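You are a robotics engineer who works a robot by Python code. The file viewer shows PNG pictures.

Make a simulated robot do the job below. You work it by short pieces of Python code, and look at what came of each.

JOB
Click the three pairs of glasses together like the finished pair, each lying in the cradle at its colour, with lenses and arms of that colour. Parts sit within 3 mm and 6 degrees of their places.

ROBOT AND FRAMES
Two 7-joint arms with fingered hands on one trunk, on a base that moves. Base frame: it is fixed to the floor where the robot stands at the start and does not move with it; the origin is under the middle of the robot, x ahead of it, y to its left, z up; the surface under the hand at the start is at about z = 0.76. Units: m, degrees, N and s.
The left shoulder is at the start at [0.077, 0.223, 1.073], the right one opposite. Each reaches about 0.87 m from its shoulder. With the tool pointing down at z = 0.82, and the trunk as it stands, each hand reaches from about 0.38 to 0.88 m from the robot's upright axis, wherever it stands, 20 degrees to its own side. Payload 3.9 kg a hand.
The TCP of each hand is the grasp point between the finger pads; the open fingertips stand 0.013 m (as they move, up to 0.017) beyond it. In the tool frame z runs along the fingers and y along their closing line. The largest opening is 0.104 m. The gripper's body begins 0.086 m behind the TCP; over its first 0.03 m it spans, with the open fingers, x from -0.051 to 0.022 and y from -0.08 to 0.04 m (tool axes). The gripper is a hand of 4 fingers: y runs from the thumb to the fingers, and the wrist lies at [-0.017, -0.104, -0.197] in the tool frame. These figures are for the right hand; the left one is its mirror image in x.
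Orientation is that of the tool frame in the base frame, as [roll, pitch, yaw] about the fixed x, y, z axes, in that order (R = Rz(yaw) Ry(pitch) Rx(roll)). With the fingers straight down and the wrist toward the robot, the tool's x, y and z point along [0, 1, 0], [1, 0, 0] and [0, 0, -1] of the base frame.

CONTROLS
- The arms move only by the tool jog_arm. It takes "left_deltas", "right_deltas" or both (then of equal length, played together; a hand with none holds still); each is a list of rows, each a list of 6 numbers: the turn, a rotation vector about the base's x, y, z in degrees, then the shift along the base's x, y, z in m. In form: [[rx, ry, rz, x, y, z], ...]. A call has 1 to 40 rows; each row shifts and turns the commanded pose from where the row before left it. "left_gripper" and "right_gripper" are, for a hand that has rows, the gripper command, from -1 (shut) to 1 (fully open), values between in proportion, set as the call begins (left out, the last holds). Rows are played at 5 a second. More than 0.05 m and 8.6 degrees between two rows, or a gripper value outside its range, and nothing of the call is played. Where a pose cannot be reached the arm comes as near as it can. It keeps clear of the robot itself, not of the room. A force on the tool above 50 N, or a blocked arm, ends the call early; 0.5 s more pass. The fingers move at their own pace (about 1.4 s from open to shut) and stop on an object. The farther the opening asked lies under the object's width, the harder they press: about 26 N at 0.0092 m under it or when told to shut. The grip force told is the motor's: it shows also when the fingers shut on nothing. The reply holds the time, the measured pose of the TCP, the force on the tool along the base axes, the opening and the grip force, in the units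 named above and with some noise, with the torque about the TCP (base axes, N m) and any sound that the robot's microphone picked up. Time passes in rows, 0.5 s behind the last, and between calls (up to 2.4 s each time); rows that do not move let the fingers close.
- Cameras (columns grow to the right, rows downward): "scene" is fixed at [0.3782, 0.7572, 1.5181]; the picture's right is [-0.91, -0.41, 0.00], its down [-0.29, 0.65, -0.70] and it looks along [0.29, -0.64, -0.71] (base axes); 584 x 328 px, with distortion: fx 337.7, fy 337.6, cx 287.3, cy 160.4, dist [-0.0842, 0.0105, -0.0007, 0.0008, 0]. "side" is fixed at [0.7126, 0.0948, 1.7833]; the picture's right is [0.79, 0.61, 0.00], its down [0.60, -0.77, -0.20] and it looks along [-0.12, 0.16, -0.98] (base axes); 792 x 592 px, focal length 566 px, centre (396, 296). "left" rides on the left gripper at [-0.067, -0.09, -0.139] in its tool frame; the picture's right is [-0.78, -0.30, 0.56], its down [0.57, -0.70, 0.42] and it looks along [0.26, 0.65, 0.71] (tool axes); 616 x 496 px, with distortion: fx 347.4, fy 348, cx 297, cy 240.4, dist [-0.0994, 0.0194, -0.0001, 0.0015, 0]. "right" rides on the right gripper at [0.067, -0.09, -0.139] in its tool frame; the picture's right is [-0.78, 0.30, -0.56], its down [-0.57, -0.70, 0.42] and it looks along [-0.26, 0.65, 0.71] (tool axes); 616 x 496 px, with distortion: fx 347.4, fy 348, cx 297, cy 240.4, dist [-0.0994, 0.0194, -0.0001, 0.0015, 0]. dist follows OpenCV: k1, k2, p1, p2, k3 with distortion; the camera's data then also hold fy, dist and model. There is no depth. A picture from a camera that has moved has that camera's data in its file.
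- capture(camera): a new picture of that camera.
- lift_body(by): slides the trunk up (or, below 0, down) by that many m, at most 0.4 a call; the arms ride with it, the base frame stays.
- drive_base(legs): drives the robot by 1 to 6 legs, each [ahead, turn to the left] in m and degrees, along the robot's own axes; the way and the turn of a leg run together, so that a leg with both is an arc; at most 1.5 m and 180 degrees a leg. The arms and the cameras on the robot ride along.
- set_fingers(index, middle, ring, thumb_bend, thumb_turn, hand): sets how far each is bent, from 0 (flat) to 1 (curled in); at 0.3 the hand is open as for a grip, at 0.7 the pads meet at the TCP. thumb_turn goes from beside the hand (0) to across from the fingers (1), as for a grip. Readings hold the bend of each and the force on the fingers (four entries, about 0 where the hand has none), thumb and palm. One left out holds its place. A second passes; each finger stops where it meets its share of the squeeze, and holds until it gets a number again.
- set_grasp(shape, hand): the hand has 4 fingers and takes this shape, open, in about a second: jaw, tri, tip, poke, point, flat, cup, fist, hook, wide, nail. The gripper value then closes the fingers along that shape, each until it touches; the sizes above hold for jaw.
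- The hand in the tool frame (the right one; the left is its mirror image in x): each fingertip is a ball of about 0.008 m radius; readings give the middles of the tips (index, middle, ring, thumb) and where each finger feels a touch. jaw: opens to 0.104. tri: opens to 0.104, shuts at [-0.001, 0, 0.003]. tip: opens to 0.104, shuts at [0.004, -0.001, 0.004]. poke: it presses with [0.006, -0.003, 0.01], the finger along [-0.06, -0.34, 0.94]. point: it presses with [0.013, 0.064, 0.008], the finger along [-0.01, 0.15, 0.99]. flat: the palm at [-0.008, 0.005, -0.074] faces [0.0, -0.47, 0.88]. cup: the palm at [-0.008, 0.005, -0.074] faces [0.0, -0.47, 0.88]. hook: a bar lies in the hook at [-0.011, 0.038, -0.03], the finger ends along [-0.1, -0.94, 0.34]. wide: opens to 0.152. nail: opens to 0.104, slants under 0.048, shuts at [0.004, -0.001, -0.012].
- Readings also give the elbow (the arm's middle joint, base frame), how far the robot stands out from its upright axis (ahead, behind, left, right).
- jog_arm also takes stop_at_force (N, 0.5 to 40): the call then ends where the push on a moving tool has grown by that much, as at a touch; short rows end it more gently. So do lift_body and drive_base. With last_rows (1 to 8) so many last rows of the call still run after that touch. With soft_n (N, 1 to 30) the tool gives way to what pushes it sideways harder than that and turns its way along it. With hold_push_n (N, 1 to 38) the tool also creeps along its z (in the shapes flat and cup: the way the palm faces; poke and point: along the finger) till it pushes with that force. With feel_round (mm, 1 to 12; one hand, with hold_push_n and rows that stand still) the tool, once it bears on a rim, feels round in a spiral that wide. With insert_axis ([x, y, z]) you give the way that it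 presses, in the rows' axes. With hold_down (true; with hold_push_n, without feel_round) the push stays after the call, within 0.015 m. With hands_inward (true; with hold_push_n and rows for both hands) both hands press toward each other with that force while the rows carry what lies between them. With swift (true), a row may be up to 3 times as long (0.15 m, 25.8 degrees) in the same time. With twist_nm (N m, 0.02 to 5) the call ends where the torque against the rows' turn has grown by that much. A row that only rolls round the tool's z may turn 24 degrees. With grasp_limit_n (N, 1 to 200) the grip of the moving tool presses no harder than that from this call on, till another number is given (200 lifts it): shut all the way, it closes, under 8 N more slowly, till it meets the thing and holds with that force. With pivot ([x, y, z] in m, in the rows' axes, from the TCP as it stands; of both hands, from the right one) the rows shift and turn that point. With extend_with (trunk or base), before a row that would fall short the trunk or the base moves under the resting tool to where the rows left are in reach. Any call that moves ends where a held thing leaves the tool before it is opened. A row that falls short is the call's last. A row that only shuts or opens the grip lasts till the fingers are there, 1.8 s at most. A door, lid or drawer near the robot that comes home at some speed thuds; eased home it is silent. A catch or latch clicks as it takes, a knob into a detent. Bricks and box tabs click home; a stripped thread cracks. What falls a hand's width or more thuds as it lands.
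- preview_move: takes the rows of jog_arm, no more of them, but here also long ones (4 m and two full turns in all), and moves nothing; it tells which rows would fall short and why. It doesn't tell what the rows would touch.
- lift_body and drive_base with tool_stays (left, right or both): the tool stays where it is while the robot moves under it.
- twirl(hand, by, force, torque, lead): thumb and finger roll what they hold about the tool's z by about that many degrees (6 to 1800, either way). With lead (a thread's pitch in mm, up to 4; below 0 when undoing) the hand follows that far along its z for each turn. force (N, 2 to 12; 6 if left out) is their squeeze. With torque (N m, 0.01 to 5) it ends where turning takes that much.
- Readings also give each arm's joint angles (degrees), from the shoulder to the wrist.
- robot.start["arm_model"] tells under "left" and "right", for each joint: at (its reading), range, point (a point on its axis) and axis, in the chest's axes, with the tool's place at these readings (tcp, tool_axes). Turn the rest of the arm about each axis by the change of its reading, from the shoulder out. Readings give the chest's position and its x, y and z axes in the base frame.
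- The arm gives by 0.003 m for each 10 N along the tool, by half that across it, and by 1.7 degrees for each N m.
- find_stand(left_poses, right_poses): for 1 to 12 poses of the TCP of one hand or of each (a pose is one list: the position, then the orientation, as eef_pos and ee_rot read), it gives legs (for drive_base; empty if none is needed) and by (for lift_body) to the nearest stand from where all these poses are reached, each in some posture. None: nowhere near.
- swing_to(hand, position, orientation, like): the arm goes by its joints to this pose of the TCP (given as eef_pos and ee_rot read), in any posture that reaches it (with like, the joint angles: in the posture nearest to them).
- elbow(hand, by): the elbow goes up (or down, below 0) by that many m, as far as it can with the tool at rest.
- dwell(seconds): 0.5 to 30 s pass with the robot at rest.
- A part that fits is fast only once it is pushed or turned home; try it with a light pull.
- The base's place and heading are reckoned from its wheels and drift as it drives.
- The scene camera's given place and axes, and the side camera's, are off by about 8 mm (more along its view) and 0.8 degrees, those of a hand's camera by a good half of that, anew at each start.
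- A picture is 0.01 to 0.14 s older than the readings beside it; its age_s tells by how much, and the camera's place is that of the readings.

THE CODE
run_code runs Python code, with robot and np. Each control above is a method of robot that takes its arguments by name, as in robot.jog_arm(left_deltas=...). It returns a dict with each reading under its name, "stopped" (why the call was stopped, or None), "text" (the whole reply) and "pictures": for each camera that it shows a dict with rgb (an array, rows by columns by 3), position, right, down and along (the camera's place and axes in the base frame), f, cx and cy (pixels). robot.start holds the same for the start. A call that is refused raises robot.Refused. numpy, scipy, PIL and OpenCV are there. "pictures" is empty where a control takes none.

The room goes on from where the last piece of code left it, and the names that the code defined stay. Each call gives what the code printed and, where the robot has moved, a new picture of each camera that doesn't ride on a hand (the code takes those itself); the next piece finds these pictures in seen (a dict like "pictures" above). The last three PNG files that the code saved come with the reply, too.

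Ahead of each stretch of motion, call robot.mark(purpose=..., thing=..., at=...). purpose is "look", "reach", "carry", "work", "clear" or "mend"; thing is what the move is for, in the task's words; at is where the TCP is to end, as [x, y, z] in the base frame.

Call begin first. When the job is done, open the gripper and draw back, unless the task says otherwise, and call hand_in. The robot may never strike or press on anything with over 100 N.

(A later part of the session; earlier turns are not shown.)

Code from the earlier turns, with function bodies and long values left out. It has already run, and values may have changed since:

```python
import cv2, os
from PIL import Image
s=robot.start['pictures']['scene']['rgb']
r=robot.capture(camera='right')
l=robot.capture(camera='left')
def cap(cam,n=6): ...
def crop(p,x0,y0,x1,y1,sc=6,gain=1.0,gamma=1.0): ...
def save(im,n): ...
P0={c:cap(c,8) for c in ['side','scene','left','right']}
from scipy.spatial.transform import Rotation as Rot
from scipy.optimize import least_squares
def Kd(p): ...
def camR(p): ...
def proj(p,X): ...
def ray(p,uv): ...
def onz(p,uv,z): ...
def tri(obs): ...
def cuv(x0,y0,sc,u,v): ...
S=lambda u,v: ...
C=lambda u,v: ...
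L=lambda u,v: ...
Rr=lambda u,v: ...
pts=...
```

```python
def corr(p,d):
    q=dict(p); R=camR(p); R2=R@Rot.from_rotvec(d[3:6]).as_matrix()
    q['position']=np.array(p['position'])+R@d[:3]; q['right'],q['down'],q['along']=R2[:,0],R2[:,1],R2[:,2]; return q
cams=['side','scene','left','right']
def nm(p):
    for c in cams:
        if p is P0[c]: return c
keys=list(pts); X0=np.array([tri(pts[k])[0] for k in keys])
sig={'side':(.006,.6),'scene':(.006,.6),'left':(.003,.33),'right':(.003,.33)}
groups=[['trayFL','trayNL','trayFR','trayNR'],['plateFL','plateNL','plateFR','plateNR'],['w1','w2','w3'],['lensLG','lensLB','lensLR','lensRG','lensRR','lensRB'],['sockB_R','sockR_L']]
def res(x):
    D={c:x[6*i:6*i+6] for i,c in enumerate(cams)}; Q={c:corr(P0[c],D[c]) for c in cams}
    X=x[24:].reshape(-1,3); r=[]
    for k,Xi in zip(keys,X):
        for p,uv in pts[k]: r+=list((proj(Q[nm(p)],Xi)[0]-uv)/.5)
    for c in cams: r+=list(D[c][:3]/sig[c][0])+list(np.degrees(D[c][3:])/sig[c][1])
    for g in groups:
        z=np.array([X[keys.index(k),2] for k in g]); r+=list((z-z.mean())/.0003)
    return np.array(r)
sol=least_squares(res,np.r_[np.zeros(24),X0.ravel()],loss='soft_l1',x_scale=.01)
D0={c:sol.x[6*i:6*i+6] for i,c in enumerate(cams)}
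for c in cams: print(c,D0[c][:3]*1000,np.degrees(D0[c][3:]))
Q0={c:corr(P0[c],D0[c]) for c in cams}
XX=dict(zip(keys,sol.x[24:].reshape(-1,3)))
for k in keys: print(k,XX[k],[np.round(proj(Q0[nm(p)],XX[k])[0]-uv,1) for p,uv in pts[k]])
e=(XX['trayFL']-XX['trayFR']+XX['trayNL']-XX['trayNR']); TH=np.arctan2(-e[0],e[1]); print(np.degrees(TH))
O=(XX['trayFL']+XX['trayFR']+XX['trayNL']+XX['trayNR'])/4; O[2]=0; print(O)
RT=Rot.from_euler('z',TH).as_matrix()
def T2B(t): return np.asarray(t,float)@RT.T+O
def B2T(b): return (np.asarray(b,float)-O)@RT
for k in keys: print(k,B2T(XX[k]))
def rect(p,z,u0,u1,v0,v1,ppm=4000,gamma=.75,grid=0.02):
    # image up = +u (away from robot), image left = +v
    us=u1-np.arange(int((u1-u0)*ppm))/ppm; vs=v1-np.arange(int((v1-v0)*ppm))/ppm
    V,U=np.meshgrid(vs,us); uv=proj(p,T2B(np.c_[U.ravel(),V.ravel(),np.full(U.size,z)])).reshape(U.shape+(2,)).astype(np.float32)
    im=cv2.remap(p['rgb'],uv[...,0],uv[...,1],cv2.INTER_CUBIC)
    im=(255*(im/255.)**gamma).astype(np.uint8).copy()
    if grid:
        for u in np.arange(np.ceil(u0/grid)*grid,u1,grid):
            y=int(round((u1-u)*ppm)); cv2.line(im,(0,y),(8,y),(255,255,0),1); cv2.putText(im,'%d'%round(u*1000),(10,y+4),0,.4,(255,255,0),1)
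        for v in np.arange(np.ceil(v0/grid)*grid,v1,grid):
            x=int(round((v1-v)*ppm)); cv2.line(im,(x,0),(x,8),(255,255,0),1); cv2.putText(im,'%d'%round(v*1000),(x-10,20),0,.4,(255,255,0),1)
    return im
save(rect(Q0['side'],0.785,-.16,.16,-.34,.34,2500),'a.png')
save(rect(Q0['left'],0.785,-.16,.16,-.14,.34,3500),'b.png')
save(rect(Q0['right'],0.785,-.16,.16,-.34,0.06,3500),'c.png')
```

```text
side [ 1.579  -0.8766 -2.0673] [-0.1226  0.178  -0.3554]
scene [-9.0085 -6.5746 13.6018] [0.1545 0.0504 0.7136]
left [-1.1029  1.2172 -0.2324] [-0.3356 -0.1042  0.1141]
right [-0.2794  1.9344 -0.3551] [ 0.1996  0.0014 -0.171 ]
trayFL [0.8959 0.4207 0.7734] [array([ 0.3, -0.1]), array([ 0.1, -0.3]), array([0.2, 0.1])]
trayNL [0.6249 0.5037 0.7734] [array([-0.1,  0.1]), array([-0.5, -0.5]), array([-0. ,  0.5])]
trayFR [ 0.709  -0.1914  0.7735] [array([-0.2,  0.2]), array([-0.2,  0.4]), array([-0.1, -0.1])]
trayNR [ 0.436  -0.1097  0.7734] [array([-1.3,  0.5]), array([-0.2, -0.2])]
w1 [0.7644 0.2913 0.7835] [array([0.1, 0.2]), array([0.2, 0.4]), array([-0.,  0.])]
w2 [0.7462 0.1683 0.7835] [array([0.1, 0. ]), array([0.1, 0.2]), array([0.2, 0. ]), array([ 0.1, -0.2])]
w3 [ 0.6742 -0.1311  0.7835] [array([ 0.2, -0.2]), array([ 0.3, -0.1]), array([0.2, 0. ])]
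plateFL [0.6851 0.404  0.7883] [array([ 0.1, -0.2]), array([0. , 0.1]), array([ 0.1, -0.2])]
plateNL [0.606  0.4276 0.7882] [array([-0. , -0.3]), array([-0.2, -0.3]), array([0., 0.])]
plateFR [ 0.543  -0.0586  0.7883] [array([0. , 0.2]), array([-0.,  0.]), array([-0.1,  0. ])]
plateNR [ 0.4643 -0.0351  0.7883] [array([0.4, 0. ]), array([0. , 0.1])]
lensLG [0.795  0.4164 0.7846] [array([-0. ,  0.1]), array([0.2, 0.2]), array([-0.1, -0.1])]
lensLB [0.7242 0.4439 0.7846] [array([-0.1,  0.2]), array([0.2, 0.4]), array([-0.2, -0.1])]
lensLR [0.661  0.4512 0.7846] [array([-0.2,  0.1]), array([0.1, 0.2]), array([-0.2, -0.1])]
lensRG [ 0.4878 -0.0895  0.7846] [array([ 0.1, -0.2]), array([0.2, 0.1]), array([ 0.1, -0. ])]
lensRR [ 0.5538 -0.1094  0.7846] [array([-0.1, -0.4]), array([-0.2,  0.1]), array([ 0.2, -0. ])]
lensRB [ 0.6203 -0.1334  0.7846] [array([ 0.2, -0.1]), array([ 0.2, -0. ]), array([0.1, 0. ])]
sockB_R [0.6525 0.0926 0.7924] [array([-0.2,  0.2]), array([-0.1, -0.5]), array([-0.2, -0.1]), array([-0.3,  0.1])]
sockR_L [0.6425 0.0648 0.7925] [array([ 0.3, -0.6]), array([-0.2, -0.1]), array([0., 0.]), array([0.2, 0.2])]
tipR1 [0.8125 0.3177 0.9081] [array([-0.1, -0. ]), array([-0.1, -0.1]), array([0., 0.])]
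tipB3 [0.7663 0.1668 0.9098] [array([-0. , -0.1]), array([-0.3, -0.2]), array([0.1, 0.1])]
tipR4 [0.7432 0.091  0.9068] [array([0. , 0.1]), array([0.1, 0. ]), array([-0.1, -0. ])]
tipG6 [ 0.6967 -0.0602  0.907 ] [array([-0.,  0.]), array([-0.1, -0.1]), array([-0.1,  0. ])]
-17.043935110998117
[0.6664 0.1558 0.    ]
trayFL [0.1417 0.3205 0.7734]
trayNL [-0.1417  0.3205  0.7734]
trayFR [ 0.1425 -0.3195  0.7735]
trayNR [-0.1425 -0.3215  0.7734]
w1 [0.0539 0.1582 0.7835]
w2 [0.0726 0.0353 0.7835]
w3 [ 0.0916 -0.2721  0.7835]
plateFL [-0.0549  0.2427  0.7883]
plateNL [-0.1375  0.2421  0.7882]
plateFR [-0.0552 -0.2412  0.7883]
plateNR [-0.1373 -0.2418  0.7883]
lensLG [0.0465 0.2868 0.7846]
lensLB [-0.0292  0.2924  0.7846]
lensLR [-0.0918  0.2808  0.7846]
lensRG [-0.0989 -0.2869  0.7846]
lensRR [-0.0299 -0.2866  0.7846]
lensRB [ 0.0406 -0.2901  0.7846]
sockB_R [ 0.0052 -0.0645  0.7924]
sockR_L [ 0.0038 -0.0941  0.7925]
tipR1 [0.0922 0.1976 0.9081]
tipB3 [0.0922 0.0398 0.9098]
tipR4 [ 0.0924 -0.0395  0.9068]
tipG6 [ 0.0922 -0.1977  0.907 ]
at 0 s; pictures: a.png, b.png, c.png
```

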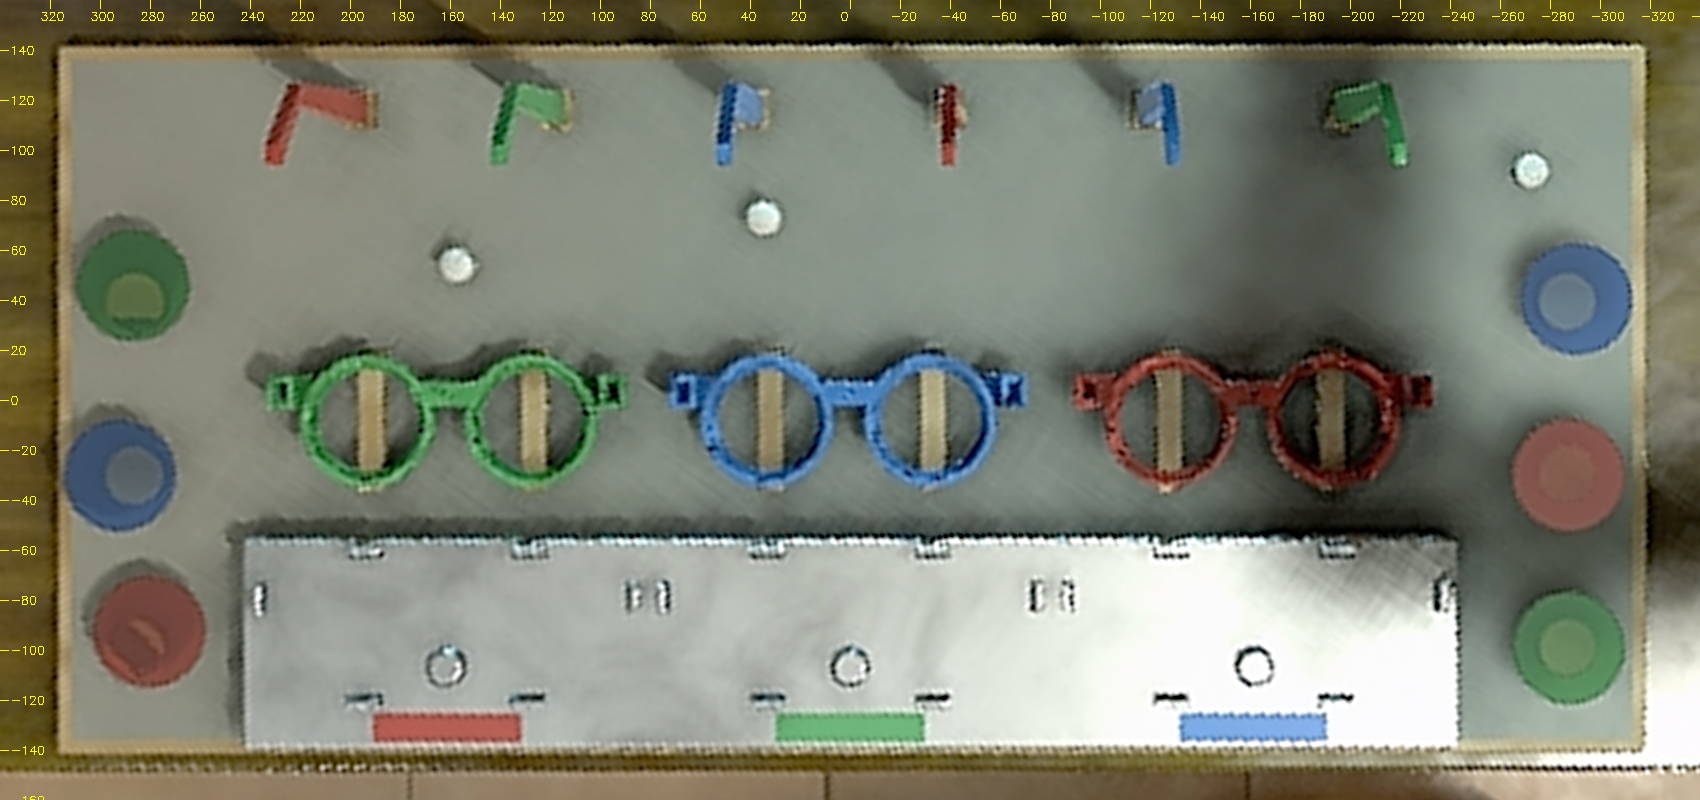

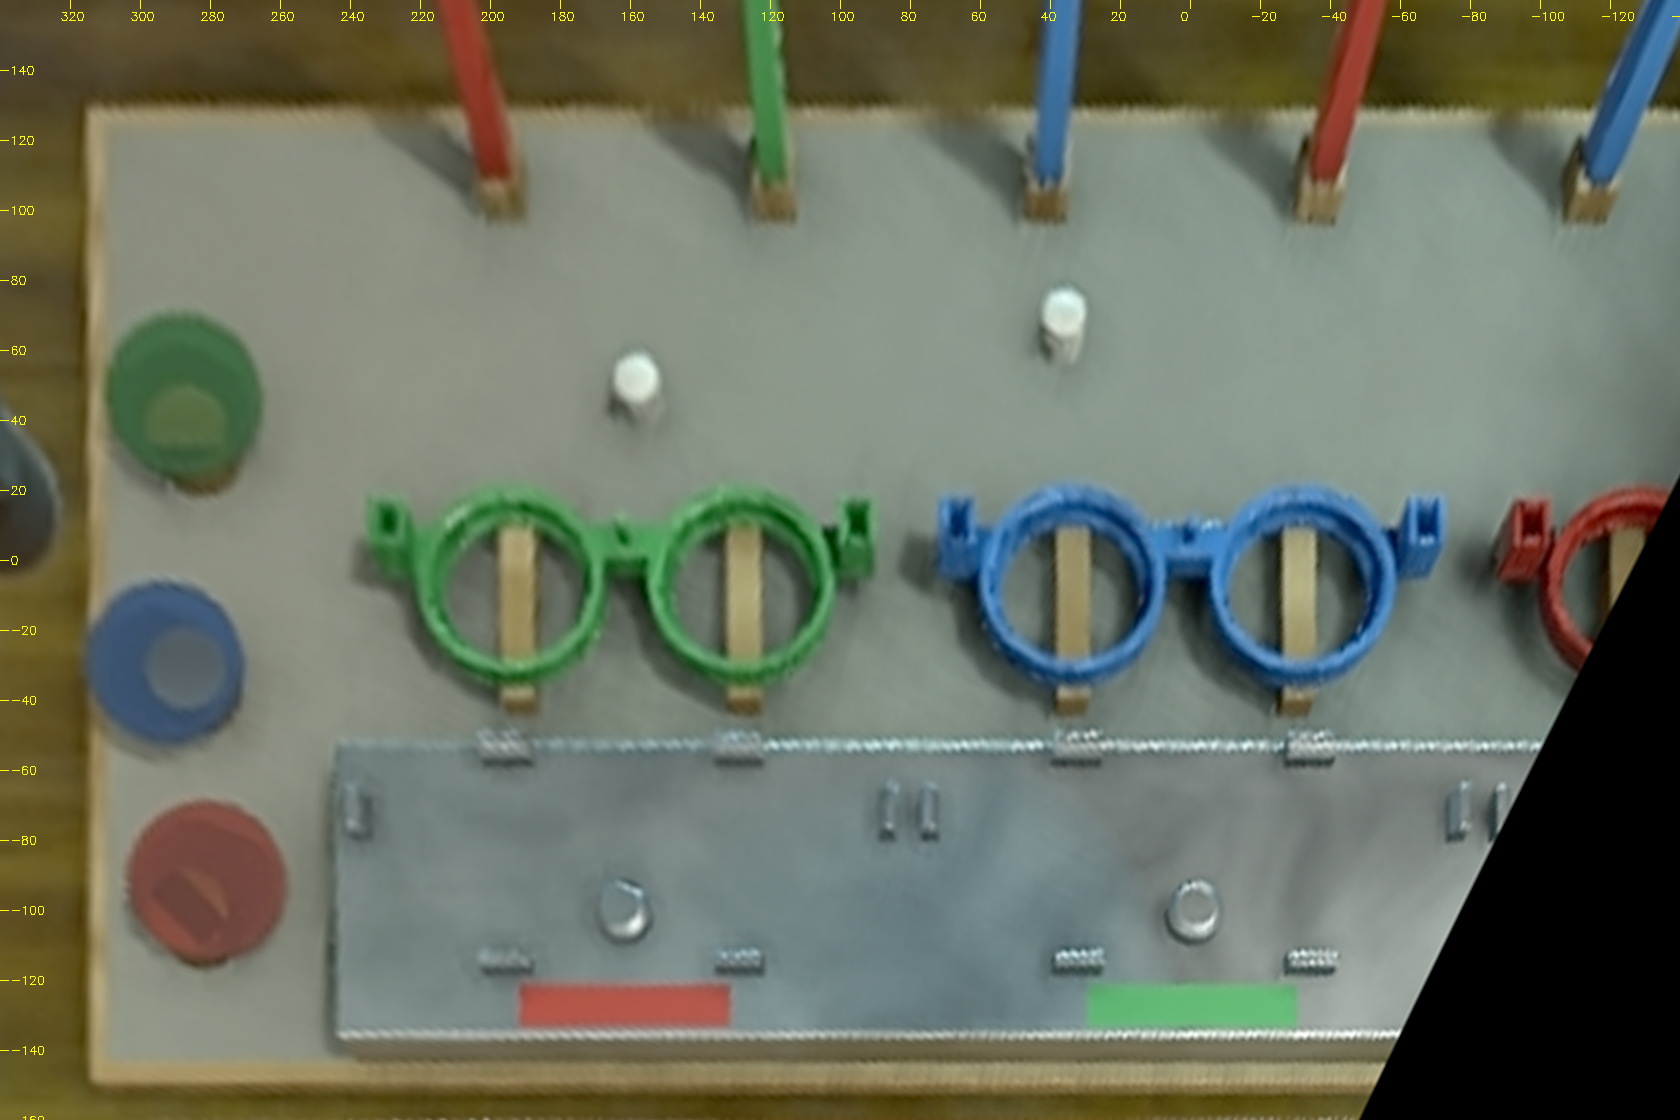

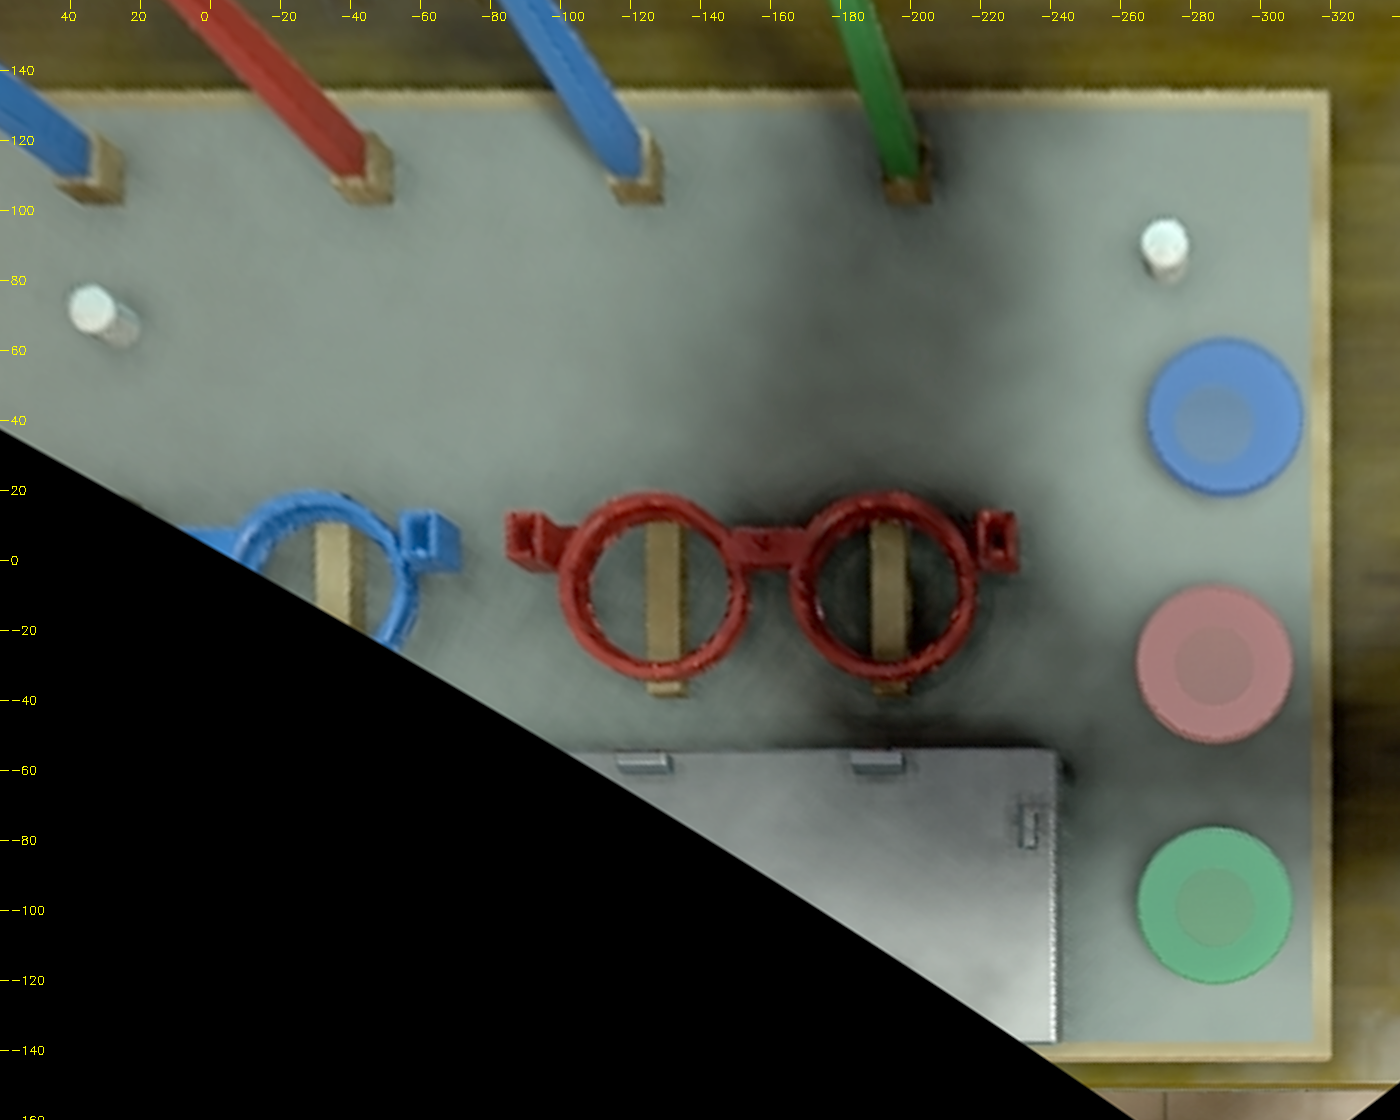

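```python
AM=robot.start['arm_model']; CH=np.array(robot.start['chest position'])
def fk(h,q,full=False):
    m=AM[h]; R=np.eye(3); t=np.zeros(3); P=[]
    for i in range(7):
        a=np.array(m['axis'][i]); a/=np.linalg.norm(a); p=np.array(m['point'][i])
        P.append(R@p+t)
        Ri=Rot.from_rotvec(a*np.radians(q[i]-m['at'][i])).as_matrix()
        t=R@(p-Ri@p)+t; R=R@Ri
    pos=R@np.array(m['tcp'])+t; Rt=R@np.array(m['tool_axes']).T
    return (pos,Rt,np.array(P)) if full else (pos,Rt)
def ik(h,pos,R,q0,chest=None,head=0):
    chest=CH if chest is None else chest
    Rh=Rot.from_euler('z',head,degrees=True).as_matrix()
    pos=Rh.T@(np.array(pos)-chest); R=Rh.T@R
    lo,hi=np.array(AM[h]['range']).T; mid=(lo+hi)/2
    def f(q):
        p,Rt=fk(h,q); return np.r_[(p-pos)*1000,Rot.from_matrix(Rt@R.T).as_rotvec()*200,0.3*((q-mid)/(hi-lo)*2)**3,0.002*(q-q0)]
    s=least_squares(f,np.clip(q0,lo+.1,hi-.1),bounds=(lo,hi)); return s.x,np.linalg.norm(s.fun[:6])
RD=np.array([[0,1,0],[1,0,0],[0,0,-1.]])
def RTool(yaw,tilt=0,roll=0):
    # in tray frame: yaw of the closing line from +u (deg, left positive); tilt: fingers lean forward (+u)
    return RT@Rot.from_euler('x',roll,degrees=True).as_matrix()@Rot.from_euler('y',-tilt,degrees=True).as_matrix()@Rot.from_euler('z',yaw,degrees=True).as_matrix()@RD
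print(RT.T@RTool(-90,30))
ql=np.array(AM['left']['at'])
tests={'frameG':(0.0,.161,.79),'frameR':(0,-.161,.79),'cradR':(-.085,.226,.80),'cradB':(-.085,-.226,.80),'lensLG':(.046,.287,.79),'lensRG':(-.099,-.287,.79),'w1':(.054,.158,.785),'w3':(.092,-.272,.785),'armL':(.116,.197,.85),'armR':(.116,-.197,.85)}
for fw in [0,.1]:
  for yaw,tilt in [(0,0),(-90,0),(-90,30),(90,0),(90,30),(90,50)]:
    print('fw',fw,'yaw',yaw,'tilt',tilt)
    for k,t in tests.items():
        q,e=ik('left',T2B(t),RTool(yaw,tilt),ql,CH+[fw,0,0]); print('   ',k,np.round(q),round(e,1))
```

```text
[[ 0.866  0.     0.5  ]
 [ 0.    -1.     0.   ]
 [ 0.5    0.    -0.866]]
fw 0 yaw 0 tilt 0
    frameG [ 38.  38. -17.  77.  46. -68.  -1.] 0.0
    frameR [ 42.  23. -45.  98.  23. -78.  42.] 0.0
    cradR [ 26.  49.  -8.  88.  56. -70.  -6.] 0.0
    cradB [ 38.  26. -54. 115.  18. -88.  54.] 0.0
    lensLG [ 71.  40. -53.  21.  91. -49. -31.] 15.2
    lensRG [ 41.  20. -61. 113.  14. -90.  62.] 0.0
    w1 [ 50.  31. -18.  58.  45. -64.  -6.] 0.0
    w3 [ 63.   5. -56.  63.  28. -67.  48.] 0.0
    armL [ 80.  33. -63.  21.  91. -49. -17.] 16.0
    armR [ 66.  11. -47.  63.  34. -71.  38.] 0.0
fw 0 yaw -90 tilt 0
    frameG [  73.   33.  -38.   21.   91.  -94. -108.] 39.9
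    frameR [ 60.  20. -36.  64.  84. -88. -65.] 0.0
    cradR [  70.   41.  -36.   21.   91. -103. -114.] 19.9
    cradB [ 50.  28. -42.  96.  83. -84. -46.] 0.0
    lensLG [  72.   39.  -42.   21.   91.  -82. -115.] 113.5
    lensRG [ 50.  23. -46.  97.  78. -81. -40.] 0.0
    w1 [  74.   31.  -40.   21.   91.  -86. -107.] 69.8
    w3 [ 83.  -2. -45.  21.  91. -72. -77.] 30.3
    armL [  79.   33.  -42.   21.   91.  -81. -106.] 114.6
    armR [ 87.   5. -41.  21.  91. -79. -80.] 39.7
fw 0 yaw -90 tilt 30
    frameG [  52.   37.  -11.   48.   83.  -88. -117.] 0.0
    frameR [ 39.  27. -33.  96.  67. -69. -71.] 0.0
    cradR [  40.   49.   -7.   60.   92.  -93. -117.] 0.0
    cradB [ 32.  32. -40. 118.  57. -68. -54.] 0.0
    lensLG [  67.   41.  -24.   21.   91.  -76. -134.] 65.2
    lensRG [ 33.  27. -49. 118.  48. -65. -46.] 0.0
    w1 [  69.   33.  -25.   21.   91.  -79. -127.] 15.9
    w3 [ 58.   9. -41.  65.  66. -59. -72.] 0.0
    armL [  75.   34.  -28.   21.   91.  -74. -124.] 59.2
    armR [ 64.  13. -31.  60.  71. -69. -79.] 0.0
fw 0 yaw 90 tilt 0
    frameG [ 51.  21. -25.  56.   1. -98.  89.] 0.0
    frameR [  79.   15.  -79.   69.   58. -109.  141.] 0.0
    cradR [  37.   26.  -11.   76.   -6. -102.   78.] 0.0
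    cradB [  94.   19.  -94.   92.   84. -104.  163.] 0.0
    lensLG [  81.   29. -115.   21.   89.  -62.   92.] 21.3
    lensRG [  98.    9.  -95.   86.   89. -103.  167.] 0.0
    w1 [ 72.  20. -60.  27.  35. -83.  97.] 0.0
    w3 [  94.  -17. -108.   21.   89.  -87.  129.] 41.2
    armL [  88.   21. -115.   21.   89.  -68.   96.] 38.5
    armR [  98.  -10. -106.   21.   89.  -89.  121.] 34.9
fw 0 yaw 90 tilt 30
    frameG [ 30.  19. -14.  82. -12. -80. 101.] 0.0
    frameR [  35.   -3.  -42.   81.  -25. -103.  125.] 0.0
    cradR [ 18.  24.  -4.  97.  -8. -80.  91.] 0.0
    cradB [  21.  -11.  -49.   92.  -40. -111.  123.] 0.0
    lensLG [ 46.  27. -13.  50.  -2. -62.  96.] 0.0
    lensRG [  22.  -15.  -55.   86.  -40. -114.  130.] 0.0
    w1 [ 40.  19. -18.  66. -10. -75. 105.] 0.0
    w3 [ 73. -13. -70.  37.  21. -91. 150.] 0.0
    armL [ 60.  22. -25.  42.   2. -68. 104.] 0.0
    armR [ 70.  -5. -53.  46.   9. -95. 138.] 0.0
fw 0 yaw 90 tilt 50
    frameG [ 18.  14.  -8.  88. -24. -59. 111.] 0.0
    frameR [ 24.  -0. -45.  86. -41. -88. 139.] 0.0
    cradR [  8.  14.   3. 101. -15. -58.  96.] 0.0
    cradB [ 11.  -5. -55.  96. -53. -96. 138.] 0.0
    lensLG [ 35.  18.   4.  59. -17. -43. 101.] 0.0
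    lensRG [  12.  -10.  -61.   89.  -55. -100.  143.] 0.0
    w1 [ 28.  13. -11.  74. -25. -56. 116.] 0.0
    w3 [ 55. -12. -60.  47. -16. -87. 160.] 0.0
    armL [ 45.  17. -10.  57. -18. -54. 114.] 0.0
    armR [ 54.  -5. -48.  58. -21. -87. 147.] 0.0
fw 0.1 yaw 0 tilt 0
    frameG [ 19.  48. -13. 105.  48. -71.   9.] 0.0
    frameR [ 32.  28. -49. 118.  17. -87.  49.] 0.0
    cradR [  4.  55.   3. 111.  58. -71.   0.] 0.0
    cradB [ 23.  19. -57. 129.   2. -99.  51.] 0.0
    lensLG [ 36.  44.  -9.  71.  55. -69. -14.] 0.0
    lensRG [  26.   13.  -66.  125.   -3. -101.   58.] 0.0
    w1 [ 29.  42. -17.  93.  45. -70.   7.] 0.0
    w3 [ 52.  12. -59.  90.  20. -80.  58.] 0.0
    armL [ 47.  40. -18.  72.  50. -72.  -1.] 0.0
    armR [ 56.  20. -51.  93.  29. -83.  50.] 0.0
fw 0.1 yaw -90 tilt 0
    frameG [  53.   47.  -31.   58.   97. -101.  -91.] 0.0
    frameR [ 46.  32. -40.  98.  85. -85. -49.] 0.0
    cradR [  42.   62.  -27.   69.  106. -103.  -95.] 0.0
    cradB [ 40.  35. -44. 119.  79. -81. -33.] 0.0
    lensLG [  70.   42.  -39.   21.   91.  -96. -116.] 52.4
    lensRG [ 41.  28. -51. 119.  72. -79. -27.] 0.0
    w1 [  72.   32.  -36.   21.   91. -100. -107.] 5.7
    w3 [ 63.   8. -43.  63.  80. -80. -54.] 0.0
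    armL [  78.   35.  -38.   21.   91.  -96. -105.] 50.0
    armR [ 69.  14. -37.  59.  85. -88. -59.] 0.0
fw 0.1 yaw -90 tilt 30
    frameG [  26.   48.   -6.   87.   92.  -85. -102.] 0.0
    frameR [ 27.  35. -36. 120.  60. -68. -59.] 0.0
    cradR [  14.   57.    5.   90.  100.  -90. -108.] 0.0
    cradB [ 20.  34. -44. 136.  45. -71. -46.] 0.0
    lensLG [  64.   44.  -19.   21.   91.  -91. -136.] 6.4
    lensRG [ 23.  29. -56. 134.  34. -70. -37.] 0.0
    w1 [  37.   43.  -10.   73.   87.  -85. -106.] 0.0
    w3 [ 45.  18. -48.  95.  55. -61. -54.] 0.0
    armL [  64.   37.  -12.   37.   82.  -91. -118.] 0.0
    armR [ 49.  23. -37.  94.  65. -69. -60.] 0.0
fw 0.1 yaw 90 tilt 0
    frameG [  31.    8.   -6.   85.  -26. -107.   74.] 0.0
    frameR [  90.   26.  -93.   98.   78. -106.  163.] 0.0
    cradR [  22.   10.    5.   99.  -27. -106.   61.] 0.0
    cradB [  85.   22.  -85.  109.   81. -115.  172.] 19.9
    lensLG [ 45.  32. -21.  61.   5. -94.  83.] 0.0
    lensRG [  87.   10.  -85.   99.   84. -115.  172.] 32.1
    w1 [  41.   14.  -14.   71.  -14. -105.   83.] 0.0
    w3 [  87.  -12.  -83.   41.   65. -107.  141.] 0.0
    armL [  60.   23.  -26.   50.    6. -100.   87.] 0.0
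    armR [  92.    4.  -83.   55.   71. -109.  139.] 0.0
fw 0.1 yaw 90 tilt 30
    frameG [ 13.  17. -12. 106. -18. -87.  97.] 0.0
    frameR [  16.   -8.  -46.   98.  -43. -108.  119.] 0.0
    cradR [  1.  20.   0. 118. -11. -84.  87.] 0.0
    cradB [  -1.  -14.  -59.  104.  -59. -111.  118.] 0.0
    lensLG [ 25.  26.  -4.  84.  -6. -74.  92.] 0.0
    lensRG [  -2.  -19.  -65.   95.  -61. -113.  125.] 0.0
    w1 [ 21.  17. -15.  94. -16. -85. 101.] 0.0
    w3 [  49.  -13.  -58.   65.  -10. -110.  145.] 0.0
    armL [ 37.  21. -13.  80.  -9. -85.  98.] 0.0
    armR [  49.   -8.  -46.   74.  -16. -111.  131.] 0.0
fw 0.1 yaw 90 tilt 50
    frameG [  1.  13. -10. 110. -26. -63. 108.] 0.0
    frameR [  7.  -1. -52. 101. -54. -92. 136.] 0.0
    cradR [ -9.  12.   4. 120. -14. -59.  93.] 0.0
    cradB [ -7.  -5. -64. 107. -68. -97. 136.] 0.0
    lensLG [ 16.  15.   6.  89. -14. -53.  95.] 0.0
    lensRG [  -7.  -11.  -70.   97.  -71. -100.  142.] 0.0
    w1 [ 10.  13. -11.  99. -27. -62. 112.] 0.0
    w3 [ 35. -12. -59.  69. -35. -98. 154.] 0.0
    armL [ 26.  16.  -8.  88. -19. -66. 108.] 0.0
    armR [ 36.  -6. -49.  80. -35. -98. 141.] 0.0
at 0 s; pictures: none, as the robot has not moved
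```

```python
a=crop(P0['left'],170,130,370,450,4,gamma=.55); b=crop(P0['right'],200,130,400,450,4,gamma=.55)
save(np.hstack([a,b]),'a.png')
save(np.hstack([crop(P0['right'],20,160,160,290,8,gamma=.6),crop(P0['right'],130,70,200,200,8,gamma=.6)]),'b.png')
save(crop(P0['left'],440,80,616,180,9,gamma=.7),'c.png')
print(onz(Q0['side'],[[283,290],[262,335],[235,365],[270,262]],0.2))
print(B2T(onz(Q0['side'],[[283,290],[262,335],[235,365],[270,262]],0.2)))
```

```text
[[ 0.254   0.1683  0.2   ]
 [ 0.2917  0.0329  0.2   ]
 [ 0.2876 -0.0774  0.2   ]
 [ 0.1706  0.2082  0.2   ]]
[[-0.398  -0.109   0.2   ]
 [-0.3223 -0.2274  0.2   ]
 [-0.2938 -0.334   0.2   ]
 [-0.4894 -0.0953  0.2   ]]
at 0 s; pictures: a.png, b.png, c.png
```

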